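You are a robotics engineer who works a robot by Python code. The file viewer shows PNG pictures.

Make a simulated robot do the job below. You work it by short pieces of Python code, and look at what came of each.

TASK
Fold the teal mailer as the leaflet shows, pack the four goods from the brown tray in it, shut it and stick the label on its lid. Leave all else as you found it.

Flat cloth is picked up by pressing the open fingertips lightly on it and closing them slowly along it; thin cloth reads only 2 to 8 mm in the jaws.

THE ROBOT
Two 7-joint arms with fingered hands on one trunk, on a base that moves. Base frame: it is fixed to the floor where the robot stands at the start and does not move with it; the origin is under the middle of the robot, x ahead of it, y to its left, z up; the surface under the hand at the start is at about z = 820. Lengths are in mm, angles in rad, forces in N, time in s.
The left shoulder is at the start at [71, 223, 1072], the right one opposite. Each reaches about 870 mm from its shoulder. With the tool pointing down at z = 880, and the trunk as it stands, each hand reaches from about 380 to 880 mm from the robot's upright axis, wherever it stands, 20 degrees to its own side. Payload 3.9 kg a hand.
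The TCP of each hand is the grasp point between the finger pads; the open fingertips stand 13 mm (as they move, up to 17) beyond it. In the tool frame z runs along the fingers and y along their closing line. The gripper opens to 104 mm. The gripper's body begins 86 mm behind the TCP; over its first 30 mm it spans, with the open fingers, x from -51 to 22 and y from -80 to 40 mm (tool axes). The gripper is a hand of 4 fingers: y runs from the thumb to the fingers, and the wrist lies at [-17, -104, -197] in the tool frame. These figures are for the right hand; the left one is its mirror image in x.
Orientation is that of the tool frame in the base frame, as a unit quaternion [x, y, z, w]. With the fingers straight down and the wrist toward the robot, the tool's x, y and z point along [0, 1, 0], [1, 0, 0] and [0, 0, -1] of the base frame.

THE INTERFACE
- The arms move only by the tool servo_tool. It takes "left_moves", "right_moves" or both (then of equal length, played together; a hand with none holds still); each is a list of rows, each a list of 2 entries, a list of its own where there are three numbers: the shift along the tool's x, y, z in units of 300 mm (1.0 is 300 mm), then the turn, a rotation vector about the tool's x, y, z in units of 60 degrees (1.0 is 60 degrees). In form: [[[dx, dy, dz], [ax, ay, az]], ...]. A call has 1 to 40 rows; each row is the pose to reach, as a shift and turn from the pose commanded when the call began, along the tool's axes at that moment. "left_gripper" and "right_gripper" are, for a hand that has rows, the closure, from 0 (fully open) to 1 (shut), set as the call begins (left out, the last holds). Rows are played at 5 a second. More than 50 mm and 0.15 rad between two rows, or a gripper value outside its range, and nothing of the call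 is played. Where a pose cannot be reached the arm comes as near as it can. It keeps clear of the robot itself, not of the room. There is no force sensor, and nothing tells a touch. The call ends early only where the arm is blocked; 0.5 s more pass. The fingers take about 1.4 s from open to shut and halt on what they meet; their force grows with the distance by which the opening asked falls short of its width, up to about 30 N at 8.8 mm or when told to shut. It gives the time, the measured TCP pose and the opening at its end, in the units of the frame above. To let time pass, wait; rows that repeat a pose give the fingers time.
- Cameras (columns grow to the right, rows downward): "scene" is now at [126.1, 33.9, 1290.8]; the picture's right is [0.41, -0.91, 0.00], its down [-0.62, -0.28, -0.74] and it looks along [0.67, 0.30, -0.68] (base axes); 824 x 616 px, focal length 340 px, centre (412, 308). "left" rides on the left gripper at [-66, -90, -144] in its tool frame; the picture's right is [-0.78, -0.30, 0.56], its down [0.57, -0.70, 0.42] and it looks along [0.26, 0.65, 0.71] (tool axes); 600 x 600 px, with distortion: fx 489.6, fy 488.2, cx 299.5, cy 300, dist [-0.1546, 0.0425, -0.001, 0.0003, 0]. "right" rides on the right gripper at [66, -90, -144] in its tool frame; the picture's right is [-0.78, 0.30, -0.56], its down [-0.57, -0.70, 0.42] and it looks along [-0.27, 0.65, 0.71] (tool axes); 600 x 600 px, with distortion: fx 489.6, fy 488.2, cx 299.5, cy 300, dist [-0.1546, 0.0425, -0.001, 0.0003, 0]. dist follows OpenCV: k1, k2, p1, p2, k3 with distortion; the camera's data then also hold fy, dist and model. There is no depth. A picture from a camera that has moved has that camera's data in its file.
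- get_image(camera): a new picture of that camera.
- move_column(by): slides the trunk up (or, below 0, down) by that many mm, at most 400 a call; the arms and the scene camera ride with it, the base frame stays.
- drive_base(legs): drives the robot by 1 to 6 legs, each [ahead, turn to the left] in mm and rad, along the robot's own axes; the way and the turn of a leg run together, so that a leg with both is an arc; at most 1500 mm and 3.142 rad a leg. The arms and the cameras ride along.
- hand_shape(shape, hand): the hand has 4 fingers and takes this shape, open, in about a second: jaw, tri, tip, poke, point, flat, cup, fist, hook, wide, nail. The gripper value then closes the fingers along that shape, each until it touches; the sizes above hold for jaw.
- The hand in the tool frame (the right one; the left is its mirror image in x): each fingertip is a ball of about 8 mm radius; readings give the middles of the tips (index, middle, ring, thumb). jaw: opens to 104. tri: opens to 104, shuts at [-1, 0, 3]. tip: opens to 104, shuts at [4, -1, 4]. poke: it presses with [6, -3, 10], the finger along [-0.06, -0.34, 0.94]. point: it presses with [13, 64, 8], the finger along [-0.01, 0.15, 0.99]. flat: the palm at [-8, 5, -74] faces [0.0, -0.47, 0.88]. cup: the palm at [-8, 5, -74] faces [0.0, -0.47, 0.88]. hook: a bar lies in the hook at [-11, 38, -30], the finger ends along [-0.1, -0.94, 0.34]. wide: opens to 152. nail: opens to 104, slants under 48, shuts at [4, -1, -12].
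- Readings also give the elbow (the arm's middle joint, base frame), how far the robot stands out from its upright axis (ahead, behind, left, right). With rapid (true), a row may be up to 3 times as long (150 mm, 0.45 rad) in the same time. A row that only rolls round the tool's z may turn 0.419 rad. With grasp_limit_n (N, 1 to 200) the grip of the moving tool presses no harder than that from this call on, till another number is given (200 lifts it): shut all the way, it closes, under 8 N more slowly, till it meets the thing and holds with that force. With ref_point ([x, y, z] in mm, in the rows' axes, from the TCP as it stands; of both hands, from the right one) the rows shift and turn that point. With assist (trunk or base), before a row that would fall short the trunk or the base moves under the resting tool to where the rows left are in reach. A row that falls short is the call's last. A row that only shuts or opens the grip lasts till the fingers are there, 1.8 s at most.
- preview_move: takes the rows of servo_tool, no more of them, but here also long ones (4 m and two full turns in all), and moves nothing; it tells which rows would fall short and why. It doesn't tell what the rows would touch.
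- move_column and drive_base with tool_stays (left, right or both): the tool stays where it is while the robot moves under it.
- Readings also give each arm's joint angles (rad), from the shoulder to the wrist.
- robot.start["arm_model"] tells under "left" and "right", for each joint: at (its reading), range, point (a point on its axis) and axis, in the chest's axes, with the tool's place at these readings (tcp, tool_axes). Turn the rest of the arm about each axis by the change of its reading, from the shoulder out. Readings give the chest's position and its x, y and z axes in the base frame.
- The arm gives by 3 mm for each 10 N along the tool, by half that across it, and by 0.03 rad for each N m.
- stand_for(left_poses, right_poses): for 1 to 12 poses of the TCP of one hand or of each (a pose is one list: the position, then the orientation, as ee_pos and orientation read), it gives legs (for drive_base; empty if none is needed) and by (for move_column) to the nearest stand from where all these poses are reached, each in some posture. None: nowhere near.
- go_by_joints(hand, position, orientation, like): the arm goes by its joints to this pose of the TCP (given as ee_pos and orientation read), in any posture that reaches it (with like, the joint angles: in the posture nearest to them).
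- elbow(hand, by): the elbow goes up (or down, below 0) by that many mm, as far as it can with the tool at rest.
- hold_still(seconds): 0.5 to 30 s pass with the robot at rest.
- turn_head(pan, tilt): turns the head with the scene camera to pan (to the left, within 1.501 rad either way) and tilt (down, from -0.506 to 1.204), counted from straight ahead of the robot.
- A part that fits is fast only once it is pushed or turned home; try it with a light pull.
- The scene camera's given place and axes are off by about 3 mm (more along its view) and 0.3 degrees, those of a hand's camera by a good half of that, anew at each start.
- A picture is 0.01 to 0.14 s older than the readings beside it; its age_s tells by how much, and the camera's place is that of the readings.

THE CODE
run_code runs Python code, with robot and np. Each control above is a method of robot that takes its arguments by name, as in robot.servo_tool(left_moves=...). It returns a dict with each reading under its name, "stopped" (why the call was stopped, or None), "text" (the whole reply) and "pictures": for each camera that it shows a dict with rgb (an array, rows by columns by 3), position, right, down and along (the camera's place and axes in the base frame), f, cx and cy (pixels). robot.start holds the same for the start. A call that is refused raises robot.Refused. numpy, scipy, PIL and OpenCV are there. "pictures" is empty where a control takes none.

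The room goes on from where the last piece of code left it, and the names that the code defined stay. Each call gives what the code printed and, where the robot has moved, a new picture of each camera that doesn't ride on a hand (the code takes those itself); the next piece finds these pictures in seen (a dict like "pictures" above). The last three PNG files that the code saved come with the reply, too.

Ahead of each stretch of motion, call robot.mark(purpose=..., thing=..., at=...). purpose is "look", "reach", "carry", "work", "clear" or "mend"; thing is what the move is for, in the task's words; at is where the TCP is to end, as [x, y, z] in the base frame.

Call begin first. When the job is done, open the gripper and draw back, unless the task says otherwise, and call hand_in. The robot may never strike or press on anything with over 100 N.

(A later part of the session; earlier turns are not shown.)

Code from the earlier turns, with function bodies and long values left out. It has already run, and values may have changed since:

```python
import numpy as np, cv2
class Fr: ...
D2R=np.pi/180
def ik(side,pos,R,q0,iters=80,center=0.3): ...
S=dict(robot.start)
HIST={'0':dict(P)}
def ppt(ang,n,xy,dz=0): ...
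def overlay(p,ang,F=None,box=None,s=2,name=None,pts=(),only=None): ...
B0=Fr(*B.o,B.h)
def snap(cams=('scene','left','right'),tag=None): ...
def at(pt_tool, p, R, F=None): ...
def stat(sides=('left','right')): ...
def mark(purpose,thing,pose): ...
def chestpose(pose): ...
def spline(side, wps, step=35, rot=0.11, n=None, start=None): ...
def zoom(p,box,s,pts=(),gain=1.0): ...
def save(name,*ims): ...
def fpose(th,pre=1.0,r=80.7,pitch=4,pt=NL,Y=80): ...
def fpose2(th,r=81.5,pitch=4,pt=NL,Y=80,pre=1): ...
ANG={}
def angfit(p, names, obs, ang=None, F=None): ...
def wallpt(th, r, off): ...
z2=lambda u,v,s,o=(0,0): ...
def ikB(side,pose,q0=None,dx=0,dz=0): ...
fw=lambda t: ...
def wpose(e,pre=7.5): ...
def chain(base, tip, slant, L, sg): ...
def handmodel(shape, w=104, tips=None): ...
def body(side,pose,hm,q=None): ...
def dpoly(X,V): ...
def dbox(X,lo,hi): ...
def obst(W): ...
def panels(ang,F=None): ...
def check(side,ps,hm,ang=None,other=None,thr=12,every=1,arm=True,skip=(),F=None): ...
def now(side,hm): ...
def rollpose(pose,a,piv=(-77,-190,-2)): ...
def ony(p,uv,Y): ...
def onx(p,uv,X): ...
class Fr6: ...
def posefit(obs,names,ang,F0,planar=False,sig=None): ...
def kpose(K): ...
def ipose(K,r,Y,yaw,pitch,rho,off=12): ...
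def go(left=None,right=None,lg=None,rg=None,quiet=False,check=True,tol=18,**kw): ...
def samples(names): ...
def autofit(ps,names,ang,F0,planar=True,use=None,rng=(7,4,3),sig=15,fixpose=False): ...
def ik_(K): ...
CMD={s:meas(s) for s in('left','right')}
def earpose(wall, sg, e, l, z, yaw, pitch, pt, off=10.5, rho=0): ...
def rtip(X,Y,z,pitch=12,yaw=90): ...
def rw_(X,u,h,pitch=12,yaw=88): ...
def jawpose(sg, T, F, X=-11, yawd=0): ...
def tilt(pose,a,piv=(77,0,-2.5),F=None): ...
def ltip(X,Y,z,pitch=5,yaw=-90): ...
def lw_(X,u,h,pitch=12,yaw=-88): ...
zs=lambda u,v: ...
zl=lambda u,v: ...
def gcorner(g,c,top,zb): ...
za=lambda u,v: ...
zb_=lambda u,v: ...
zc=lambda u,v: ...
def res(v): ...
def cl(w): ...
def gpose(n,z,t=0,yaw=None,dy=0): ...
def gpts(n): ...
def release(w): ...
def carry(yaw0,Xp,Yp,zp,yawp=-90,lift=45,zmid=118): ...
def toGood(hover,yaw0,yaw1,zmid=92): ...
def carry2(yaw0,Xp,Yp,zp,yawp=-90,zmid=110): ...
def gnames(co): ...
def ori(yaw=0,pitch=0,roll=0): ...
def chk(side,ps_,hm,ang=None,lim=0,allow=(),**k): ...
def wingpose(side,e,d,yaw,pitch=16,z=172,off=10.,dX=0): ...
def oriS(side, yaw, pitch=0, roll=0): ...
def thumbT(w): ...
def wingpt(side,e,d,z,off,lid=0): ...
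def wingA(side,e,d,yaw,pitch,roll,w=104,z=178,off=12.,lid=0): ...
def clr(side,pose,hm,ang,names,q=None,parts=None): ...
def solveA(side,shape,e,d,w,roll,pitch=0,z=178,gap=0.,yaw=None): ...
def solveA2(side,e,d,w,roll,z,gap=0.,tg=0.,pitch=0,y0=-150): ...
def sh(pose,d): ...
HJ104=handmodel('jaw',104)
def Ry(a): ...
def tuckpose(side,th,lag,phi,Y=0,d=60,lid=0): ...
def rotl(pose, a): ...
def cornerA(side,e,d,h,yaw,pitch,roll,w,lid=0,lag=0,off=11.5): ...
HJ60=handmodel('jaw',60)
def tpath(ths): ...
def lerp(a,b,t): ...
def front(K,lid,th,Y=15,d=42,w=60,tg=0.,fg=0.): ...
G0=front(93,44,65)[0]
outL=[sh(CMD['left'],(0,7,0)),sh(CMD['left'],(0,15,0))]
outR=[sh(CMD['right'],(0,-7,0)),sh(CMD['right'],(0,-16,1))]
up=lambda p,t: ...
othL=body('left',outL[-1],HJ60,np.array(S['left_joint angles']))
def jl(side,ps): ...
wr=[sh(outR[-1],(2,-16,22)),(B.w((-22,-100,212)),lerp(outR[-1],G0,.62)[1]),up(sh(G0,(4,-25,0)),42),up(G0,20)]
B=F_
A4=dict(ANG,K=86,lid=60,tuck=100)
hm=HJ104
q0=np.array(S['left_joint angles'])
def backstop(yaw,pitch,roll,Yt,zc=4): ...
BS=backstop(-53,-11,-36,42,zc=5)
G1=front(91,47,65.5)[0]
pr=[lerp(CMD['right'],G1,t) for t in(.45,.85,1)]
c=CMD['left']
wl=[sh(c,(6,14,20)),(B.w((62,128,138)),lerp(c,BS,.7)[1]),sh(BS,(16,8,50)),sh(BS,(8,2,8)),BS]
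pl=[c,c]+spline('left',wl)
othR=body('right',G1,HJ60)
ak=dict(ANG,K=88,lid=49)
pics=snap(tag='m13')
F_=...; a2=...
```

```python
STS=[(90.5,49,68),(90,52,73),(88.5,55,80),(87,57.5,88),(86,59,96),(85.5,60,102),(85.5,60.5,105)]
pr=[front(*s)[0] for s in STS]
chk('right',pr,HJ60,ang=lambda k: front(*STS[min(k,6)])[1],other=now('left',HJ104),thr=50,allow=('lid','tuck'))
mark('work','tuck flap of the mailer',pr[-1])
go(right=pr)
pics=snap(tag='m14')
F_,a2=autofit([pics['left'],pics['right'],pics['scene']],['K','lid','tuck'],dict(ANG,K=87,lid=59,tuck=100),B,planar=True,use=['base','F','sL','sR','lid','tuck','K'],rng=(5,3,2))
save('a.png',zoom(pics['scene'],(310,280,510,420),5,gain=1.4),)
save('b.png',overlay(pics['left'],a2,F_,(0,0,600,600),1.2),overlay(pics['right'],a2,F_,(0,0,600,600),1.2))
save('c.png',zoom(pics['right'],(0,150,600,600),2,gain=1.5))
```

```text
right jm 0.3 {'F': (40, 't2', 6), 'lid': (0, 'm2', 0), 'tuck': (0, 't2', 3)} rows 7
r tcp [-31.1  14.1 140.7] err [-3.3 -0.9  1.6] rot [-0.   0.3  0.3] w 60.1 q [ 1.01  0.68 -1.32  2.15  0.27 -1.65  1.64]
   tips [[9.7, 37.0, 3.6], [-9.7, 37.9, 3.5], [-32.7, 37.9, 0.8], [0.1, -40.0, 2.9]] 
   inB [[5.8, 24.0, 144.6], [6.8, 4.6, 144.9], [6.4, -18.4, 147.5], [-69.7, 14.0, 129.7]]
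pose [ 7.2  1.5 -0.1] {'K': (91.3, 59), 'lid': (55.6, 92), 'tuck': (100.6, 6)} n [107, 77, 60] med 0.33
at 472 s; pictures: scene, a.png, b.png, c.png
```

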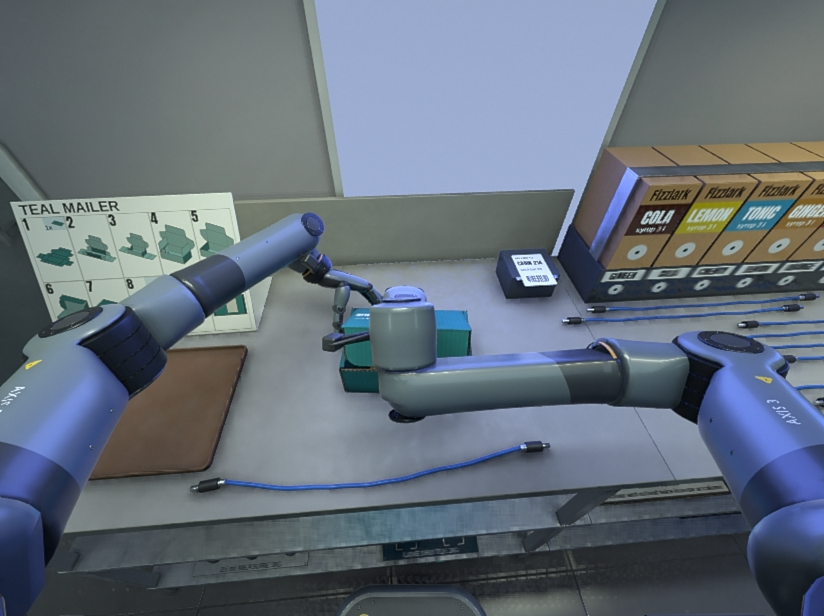

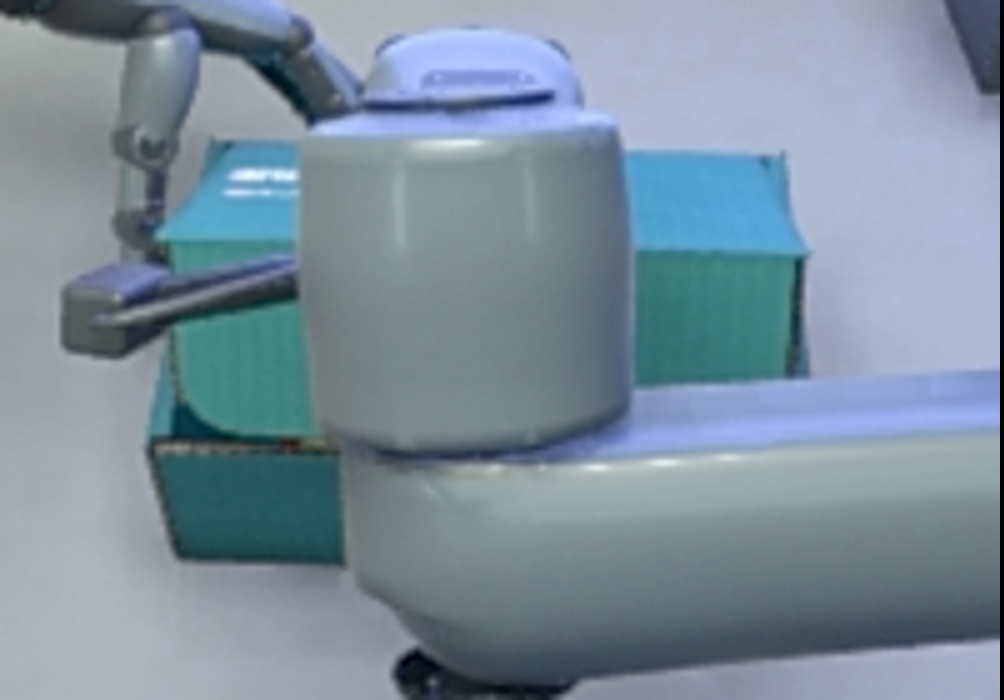

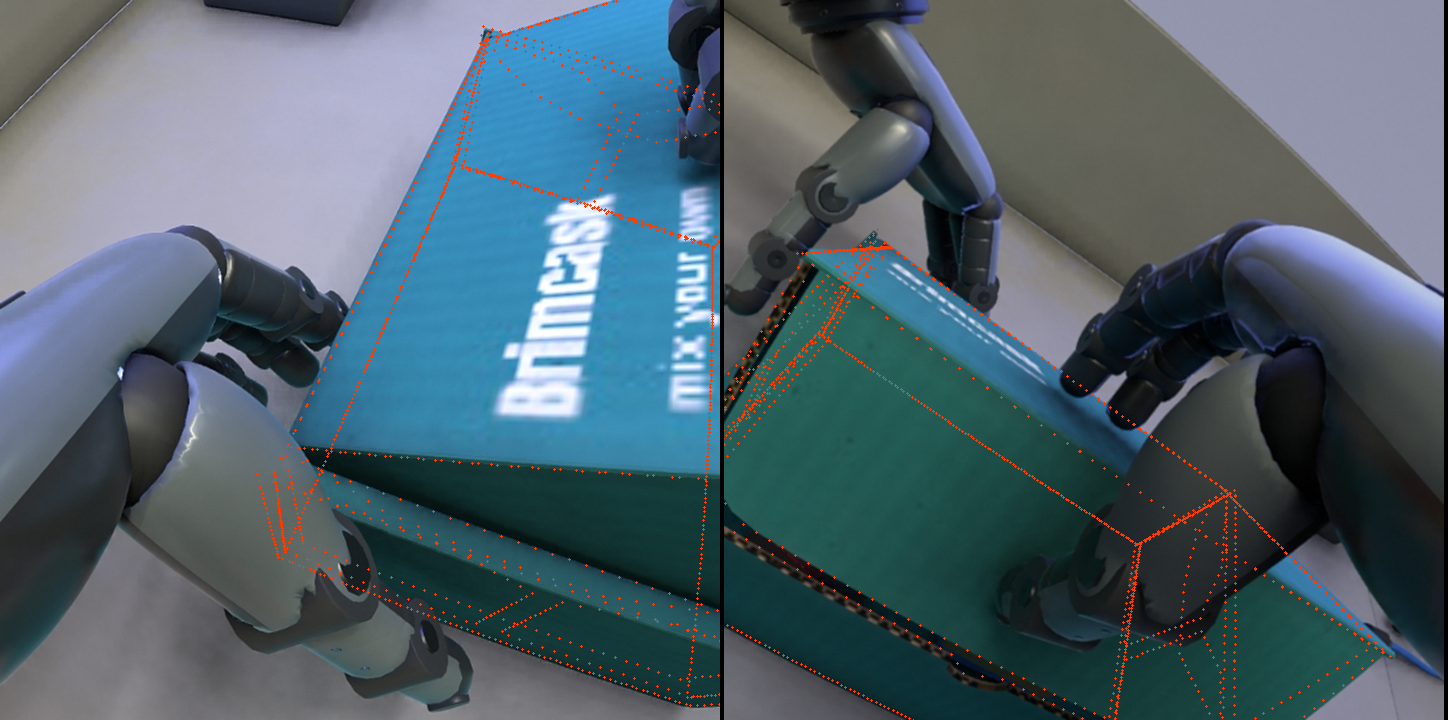

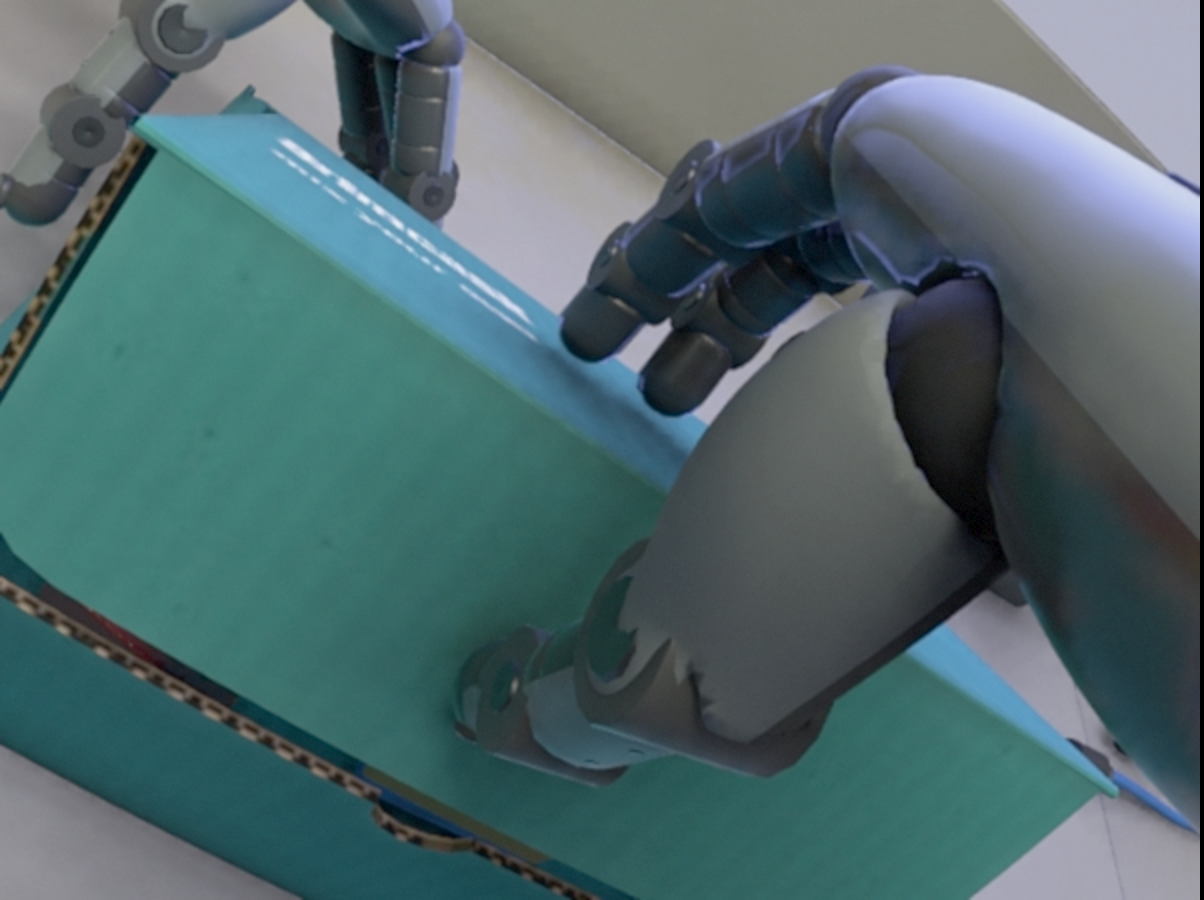

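```python
stat(('left',))
Bp=B; B=F_
stat()
def tipclear(K,lid,th):
    a=dict(ANG,K=K,lid=lid,tuck=th); h=ppt(a,'lid',(158.35,0)); t=ppt(a,'tuck',(383.2,0),-2.5); w_=ppt(a,'F',(-157.85,0))
    return round(np.linalg.norm(w_-h)-np.linalg.norm(t-h),1),np.round(t,1)
for st in[(91.3,55.6,100.6),(91.3,55.6,106),(88,58,103),(86,60,103)]: print(st,tipclear(*st))
save('a.png',overlay(pics['right'],a2,F_,(0,380,330,600),4))
save('b.png',overlay(pics['scene'],a2,F_,(325,295,425,405),8))
save('c.png',zoom(pics['left'],(150,200,450,500),3,gain=1.6),zoom(HIST['m13']['left'],(150,200,450,500),3,gain=1.6))
```

```text
l tcp [61.9 96.8 47.8] err [-1.4  0.1  3.1] rot [-0.1  0.1  0.3] w 96.4 q [ 1.08  0.66 -1.03  1.    1.99 -1.26 -0.34]
   tips [[-12.5, 59.2, 2.7], [10.4, 60.1, 4.7], [35.3, 59.9, 1.0], [0.2, -60.0, 0.7]] 
   inB [[88.4, 42.7, 41.6], [101.0, 54.8, 26.6], [117.2, 70.2, 15.1], [25.9, 143.6, 58.5]]
l tcp [54.6 95.4 47.8] err [-1.4  0.1  3.1] rot [-0.1  0.1  0.3] w 96.4 q [ 1.08  0.66 -1.03  1.    1.99 -1.26 -0.34]
   tips [[-12.5, 59.2, 2.7], [10.4, 60.1, 4.7], [35.3, 59.9, 1.0], [0.2, -60.0, 0.7]] 
   inB [[81.1, 41.3, 41.6], [93.7, 53.4, 26.6], [109.9, 68.8, 15.1], [18.5, 142.1, 58.5]]
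r tcp [-38.3  12.5 140.7] err [-3.3 -0.9  1.6] rot [-0.   0.3  0.3] w 60.1 q [ 1.01  0.68 -1.32  2.15  0.27 -1.65  1.64]
   tips [[9.7, 37.0, 3.6], [-9.7, 37.9, 3.5], [-32.7, 37.9, 0.8], [0.1, -40.0, 2.9]] 
   inB [[-1.4, 22.5, 144.6], [-0.4, 3.1, 144.9], [-0.8, -19.9, 147.5], [-76.9, 12.4, 129.7]]
(91.3, 55.6, 100.6) (np.float64(-5.1), array([-81.5,   0. ,  95. ]))
(91.3, 55.6, 106) (np.float64(1.6), array([-74.9,   0. ,  92.4]))
(88, 58, 103) (np.float64(2.5), array([-73.7,   0. ,  96.1]))
(86, 60, 103) (np.float64(5.4), array([-70.9,   0. ,  96. ]))
at 472 s; pictures: a.png, b.png, c.png
```

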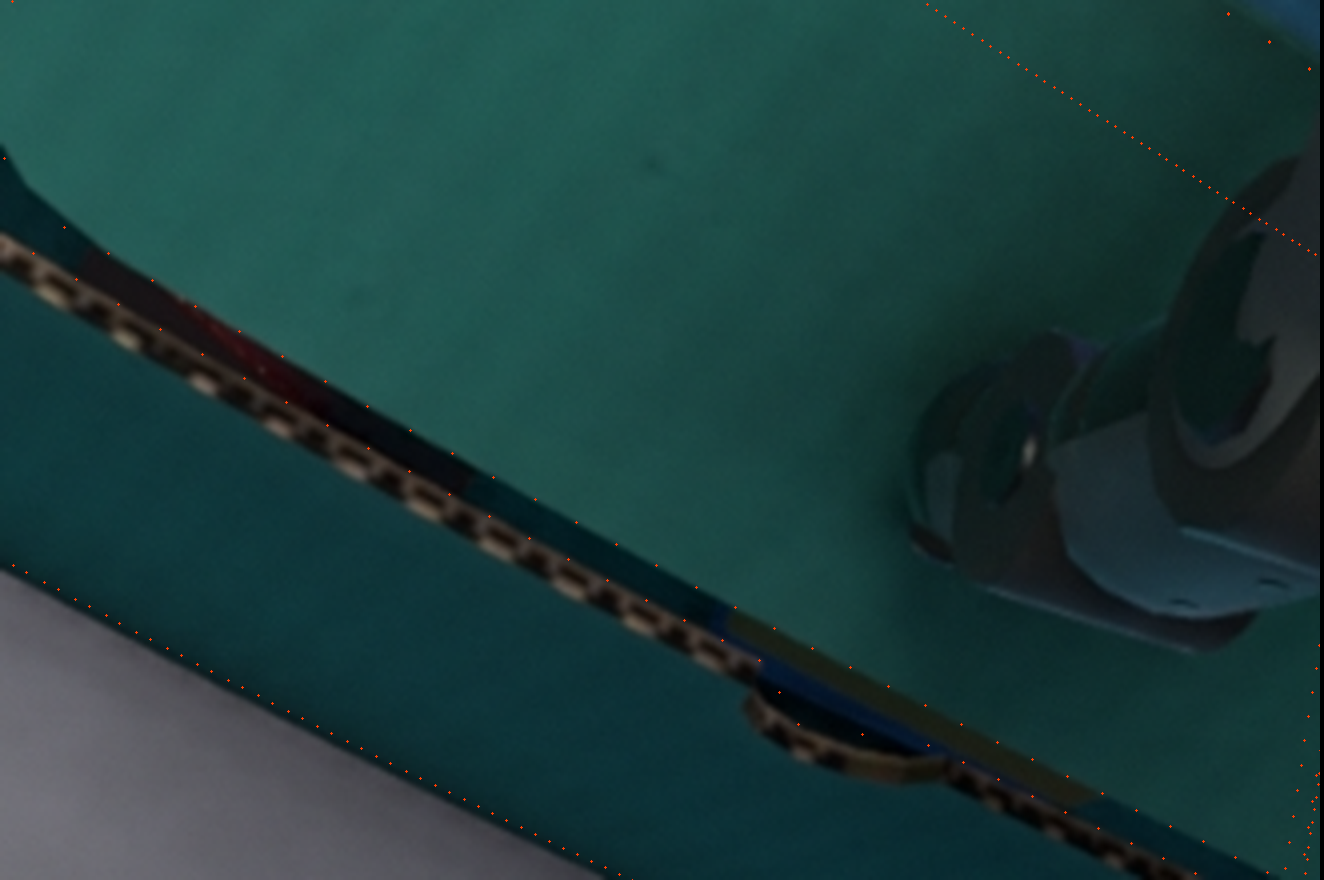

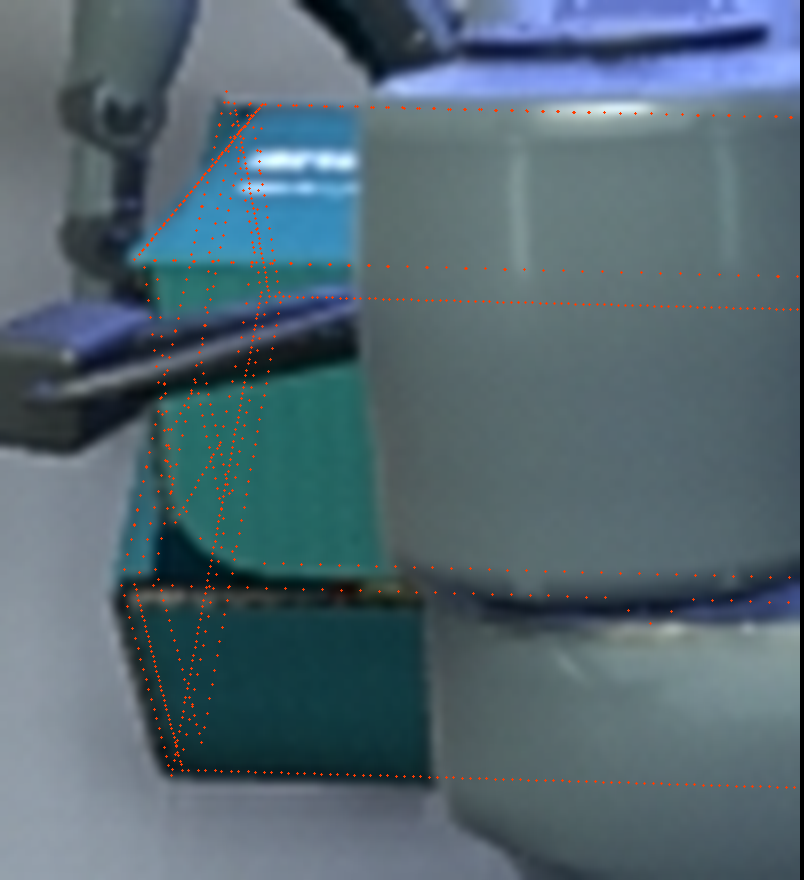

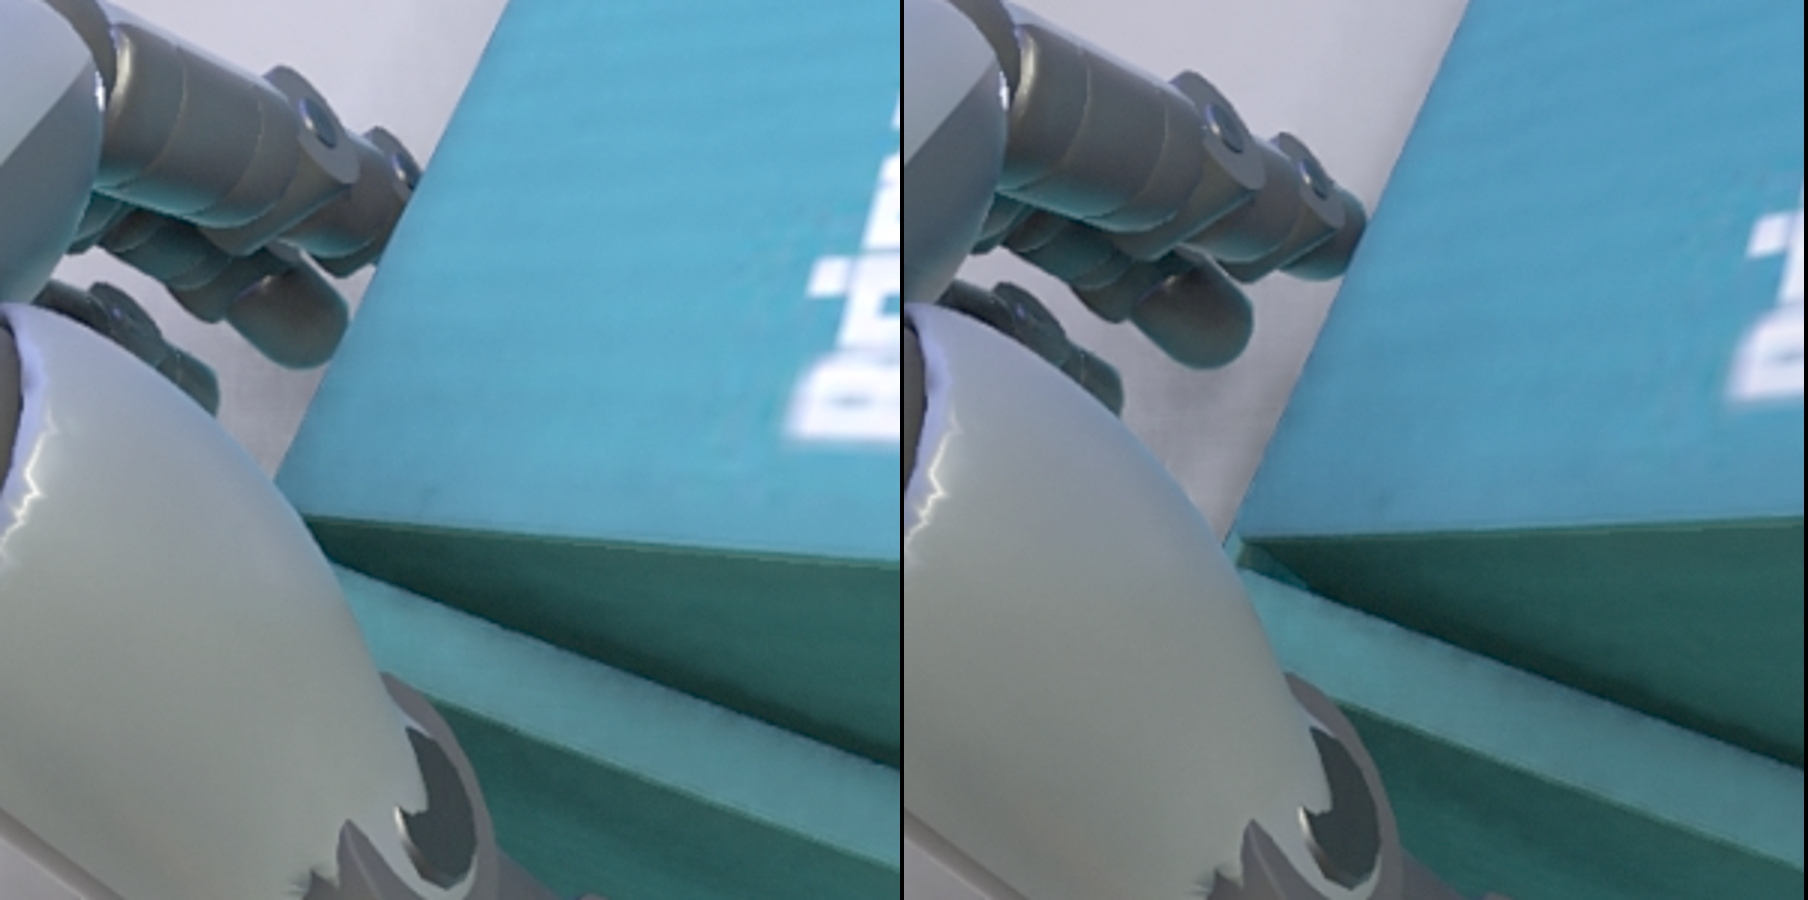

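```python
c=CMD['left']; pl=[sh(c,(-4,0,-1)),sh(c,(-8,0,-2))]
mark('work','tuck flap of the mailer',pl[-1])
go(left=pl); stat(('right',))
pics=snap(tag='m15')
F0=Fr(*B.w([-6,0,0])[:2],B0.o[2],B.h)
F_,a2=autofit([pics['left'],pics['right'],pics['scene']],['K','lid','tuck'],dict(ANG,K=88,lid=59,tuck=102),F0,planar=True,use=['base','F','sL','sR','lid','tuck','K'],rng=(5,3,2))
print(B.l(F_.o),np.degrees(F_.h-B.h),tipclear(a2['K'],a2['lid'],a2['tuck']))
save('a.png',overlay(pics['right'],a2,F_,(0,380,330,600),4))
save('b.png',overlay(pics['left'],a2,F_,(0,0,600,600),1.2),overlay(pics['right'],a2,F_,(0,0,600,600),1.2))
save('c.png',overlay(pics['scene'],a2,F_,(325,295,425,405),8))
```

```text
l tcp [48.4 96.8 45.9] err [0.4 1.6 3.2] rot [ 0.  -0.3  0.4] w 93.2 q [ 1.06  0.69 -1.03  1.06  1.98 -1.24 -0.32]
   tips [[-12.0, 61.3, 1.2], [10.4, 60.1, 4.7], [35.3, 59.9, 1.0], [0.2, -60.0, 0.7]] 
   inB [[77.5, 41.8, 40.3], [87.8, 54.9, 24.9], [104.1, 70.4, 13.5], [12.2, 143.5, 56.5]]
r tcp [-37.8  12.3 140.2] err [-2.8 -1.2  1.1] rot [-0.   0.3  0.3] w 62.5 q [ 1.01  0.68 -1.32  2.15  0.27 -1.64  1.64]
   tips [[9.7, 37.0, 3.6], [-9.7, 37.9, 3.5], [-32.7, 37.9, 0.8], [0.1, -40.0, 2.9]] 
   inB [[-0.9, 22.2, 144.1], [0.1, 2.8, 144.4], [-0.3, -20.2, 147.0], [-76.4, 12.1, 129.2]]
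pose [3.5 1.3 2. ] {'K': (95.5, 39), 'lid': (49.1, 78), 'tuck': (115.1, 8)} n [99, 48, 51] med 0.27
[-2.45806601  1.26183603  0.        ] 2.0209515336197206 (np.float64(7.4), array([-68.9,   0. ,  94.6]))
at 475 s; pictures: scene, a.png, b.png, c.png
```

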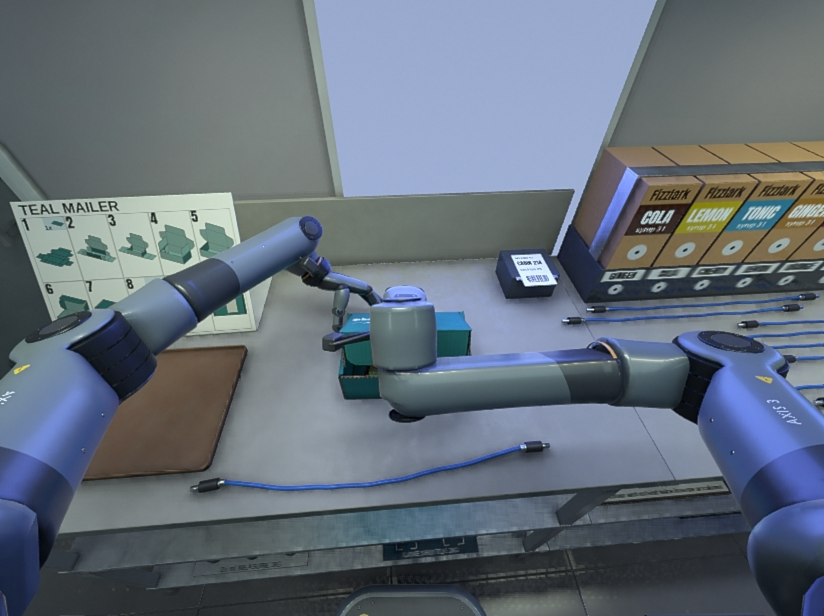

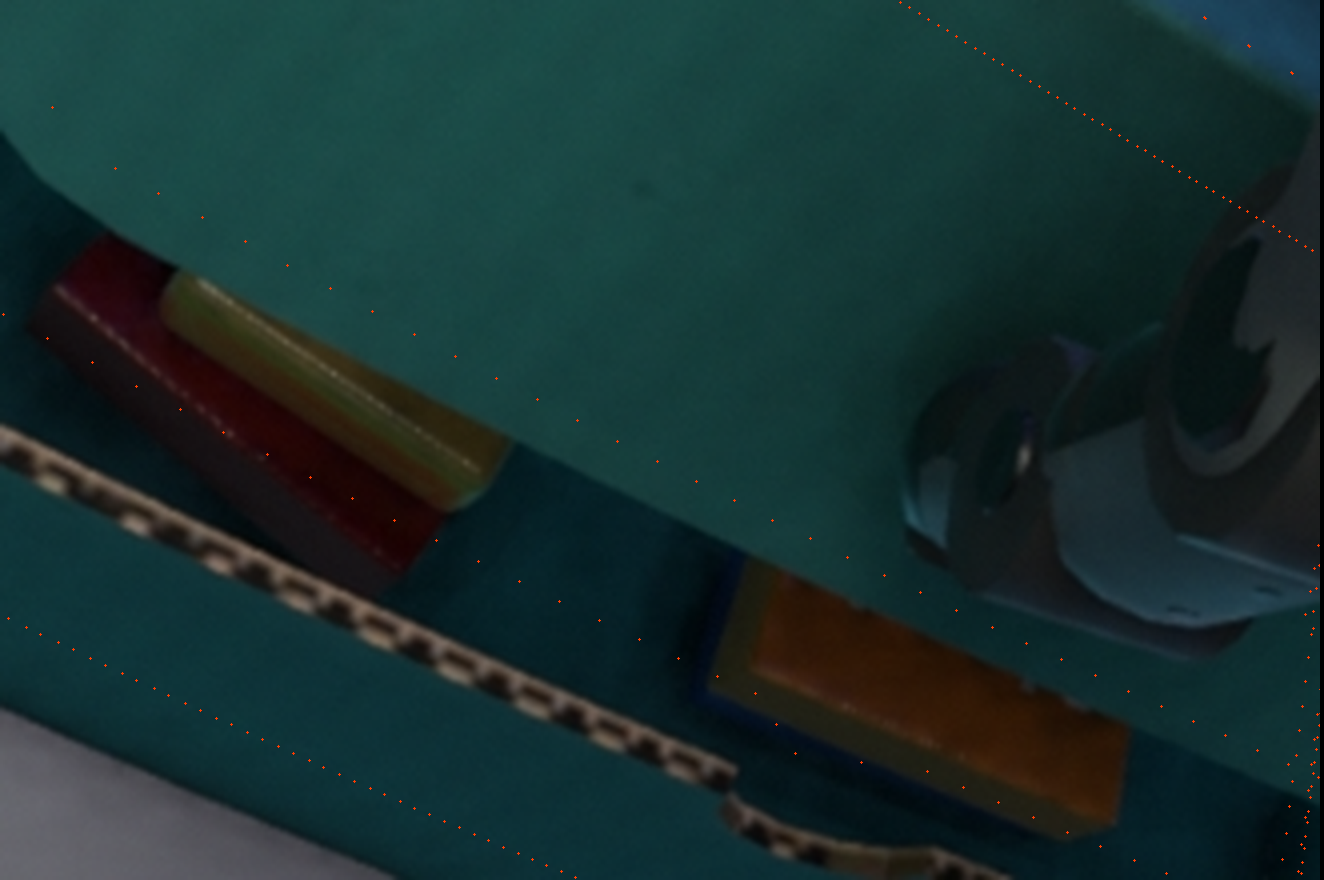

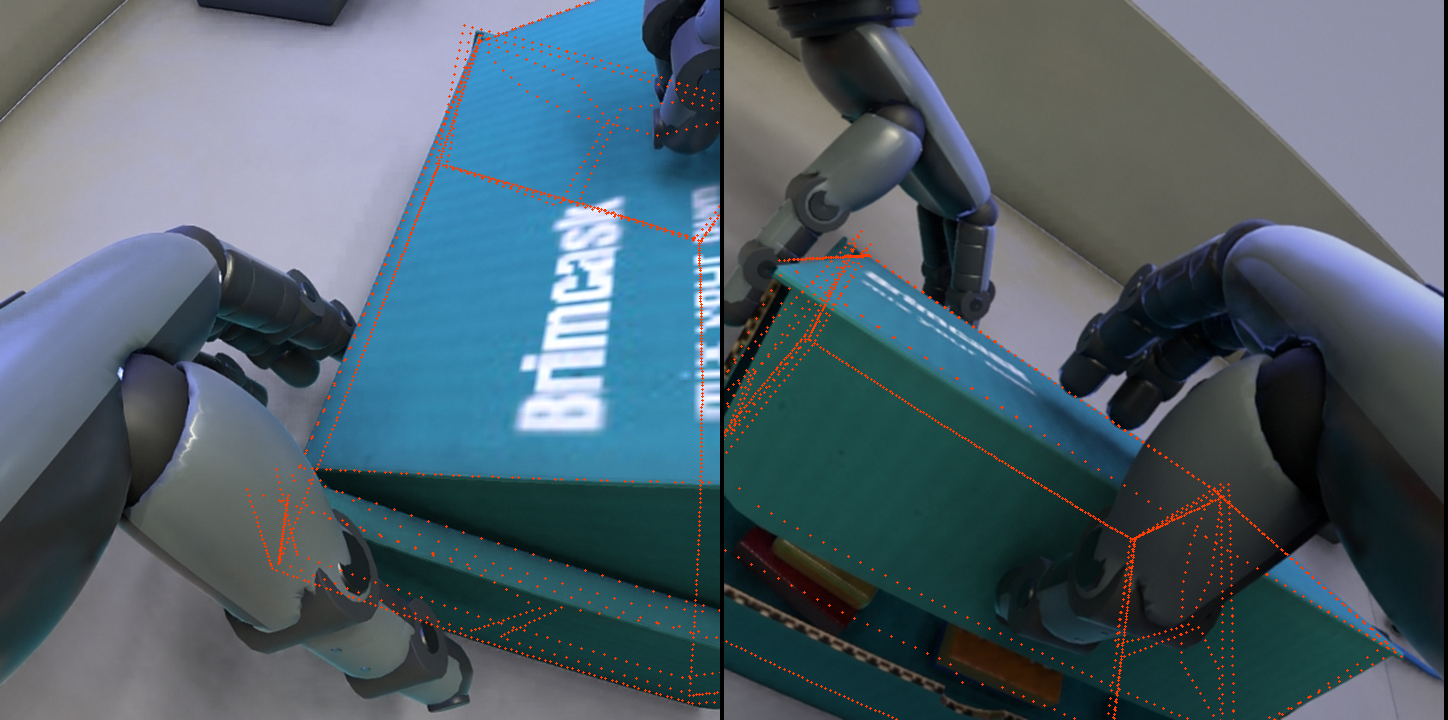

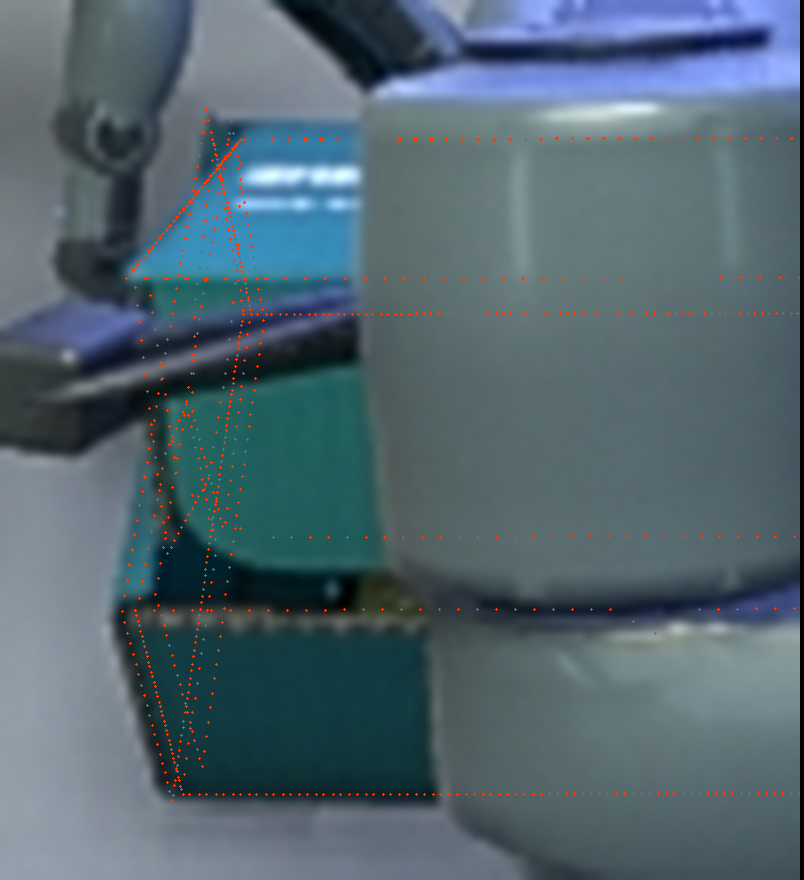

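```python
F0=Fr(*B.w([-8.5,1.5,0])[:2],B0.o[2],B.h+2.2*D2R)
a=dict(ANG,K=90,lid=56,tuck=106)
F_,a2=autofit([pics['left'],pics['right'],pics['scene']],['K','lid','tuck'],a,F0,planar=True,use=['base','F','sL','sR','lid','tuck','K'],rng=(2,1.5),sig=3)
print(B.l(F_.o),np.degrees(F_.h-B.h),tipclear(a2['K'],a2['lid'],a2['tuck']))
save('a.png',overlay(pics['right'],a,F0,(0,150,600,600),2.4))
save('b.png',overlay(pics['left'],a,F0,(0,0,600,600),1.3))
save('c.png',overlay(pics['scene'],a,F0,(325,295,485,405),7))
```

```text
pose [-0.9 -0.4  0.1] {'K': (90.7, 45), 'lid': (54.5, 53), 'tuck': (106.0, 0)} n [104, 37, 1] med 0.28
[-9.34420708  1.02732683  0.        ] 2.3255966315296015 (np.float64(2.5), array([-73.7,   0. ,  96.8]))
at 475 s; pictures: a.png, b.png, c.png
```

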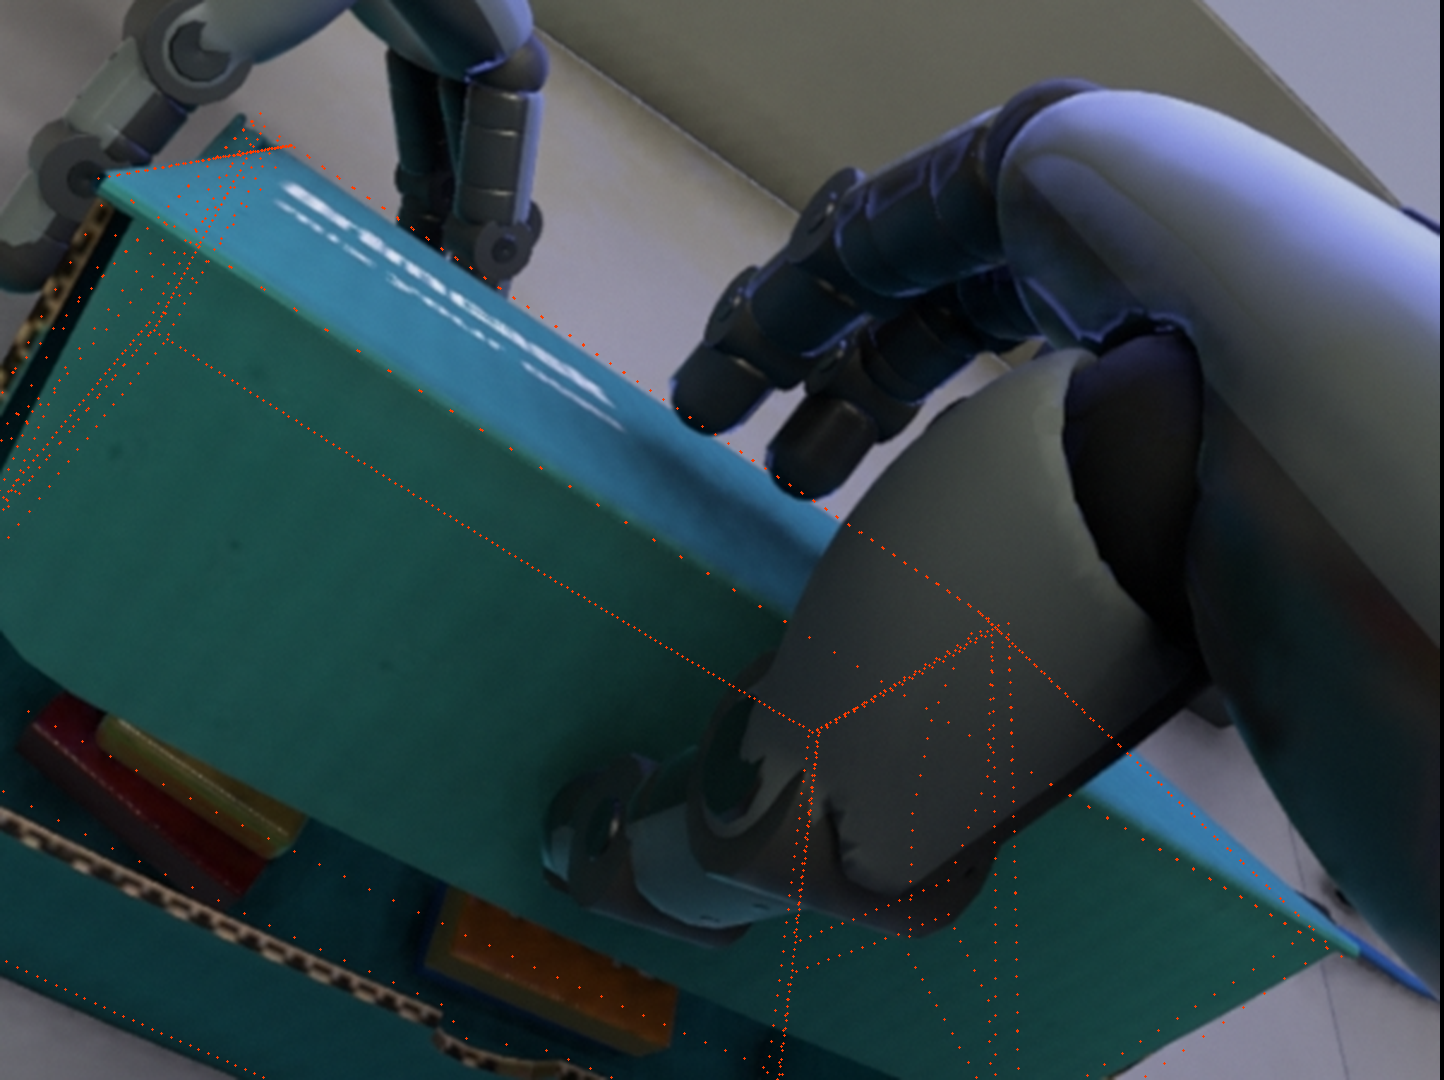

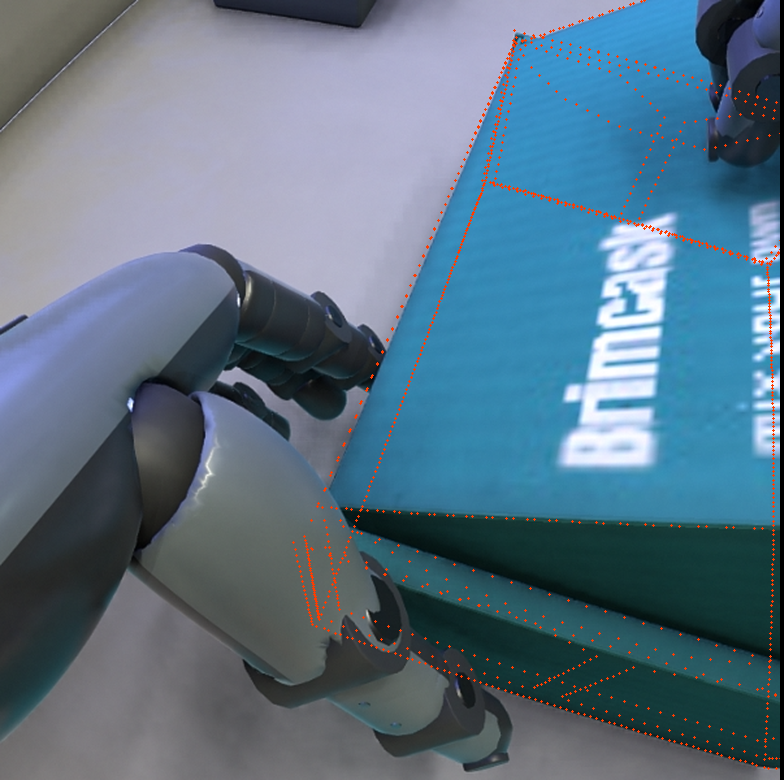

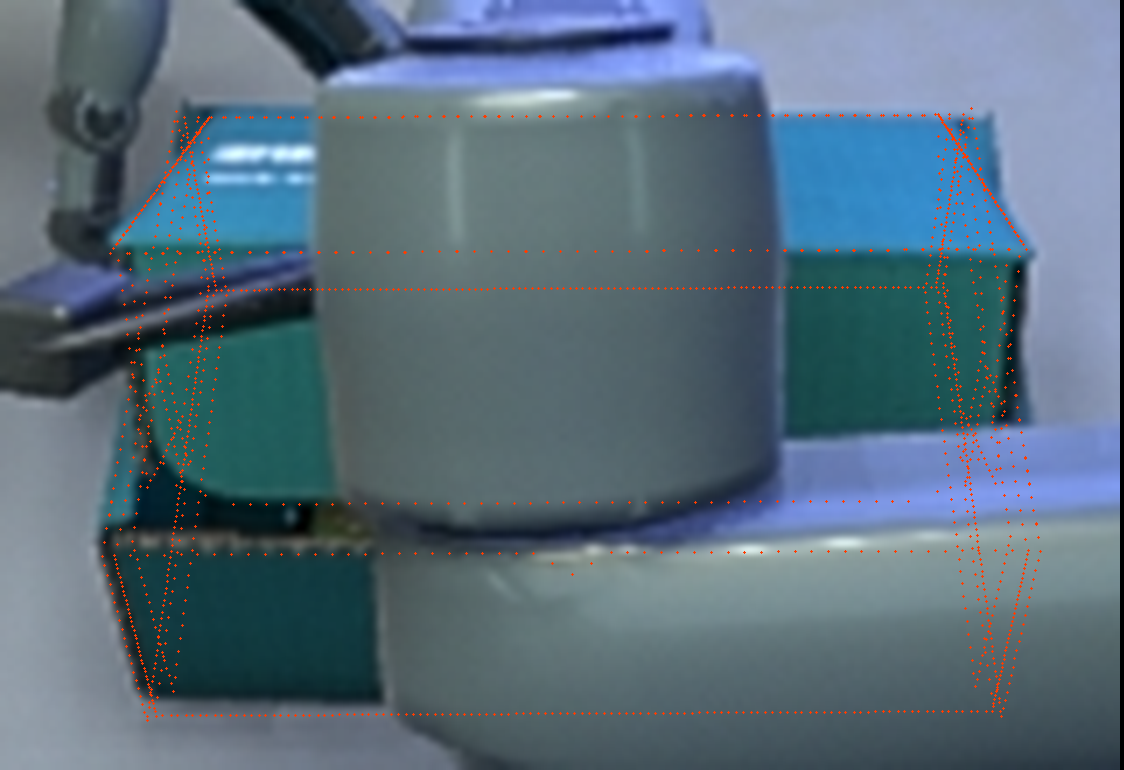

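```python
pics=snap(tag='m15b')
F0=Fr(*B.w([-12,1.5,0])[:2],B0.o[2],B.h+2.5*D2R)
a=dict(ANG,K=89,lid=56,tuck=107)
F_,a2=autofit([pics['left'],pics['right'],pics['scene']],['K','lid','tuck'],a,F0,planar=True,use=['base','F','sL','sR','lid','tuck','K'],rng=(4,2,1.5),sig=5)
print(B.l(F_.o),np.degrees(F_.h-B.h),tipclear(a2['K'],a2['lid'],a2['tuck']))
save('a.png',overlay(pics['right'],a2,F_,(0,150,600,600),2.4))
save('b.png',overlay(pics['left'],a2,F_,(0,0,600,600),1.3))
save('c.png',overlay(pics['scene'],a2,F_,(325,295,485,405),7))
```

```text
pose [2.4 0.9 0.6] {'K': (92.0, 52), 'lid': (52.3, 71), 'tuck': (107.0, 0)} n [102, 73, 15] med 0.23
[-9.599248   2.5058372  0.       ] 3.1255415382823317 (np.float64(1.9), array([-74. ,   0. ,  98.7]))
at 477 s; pictures: a.png, b.png, c.png
```

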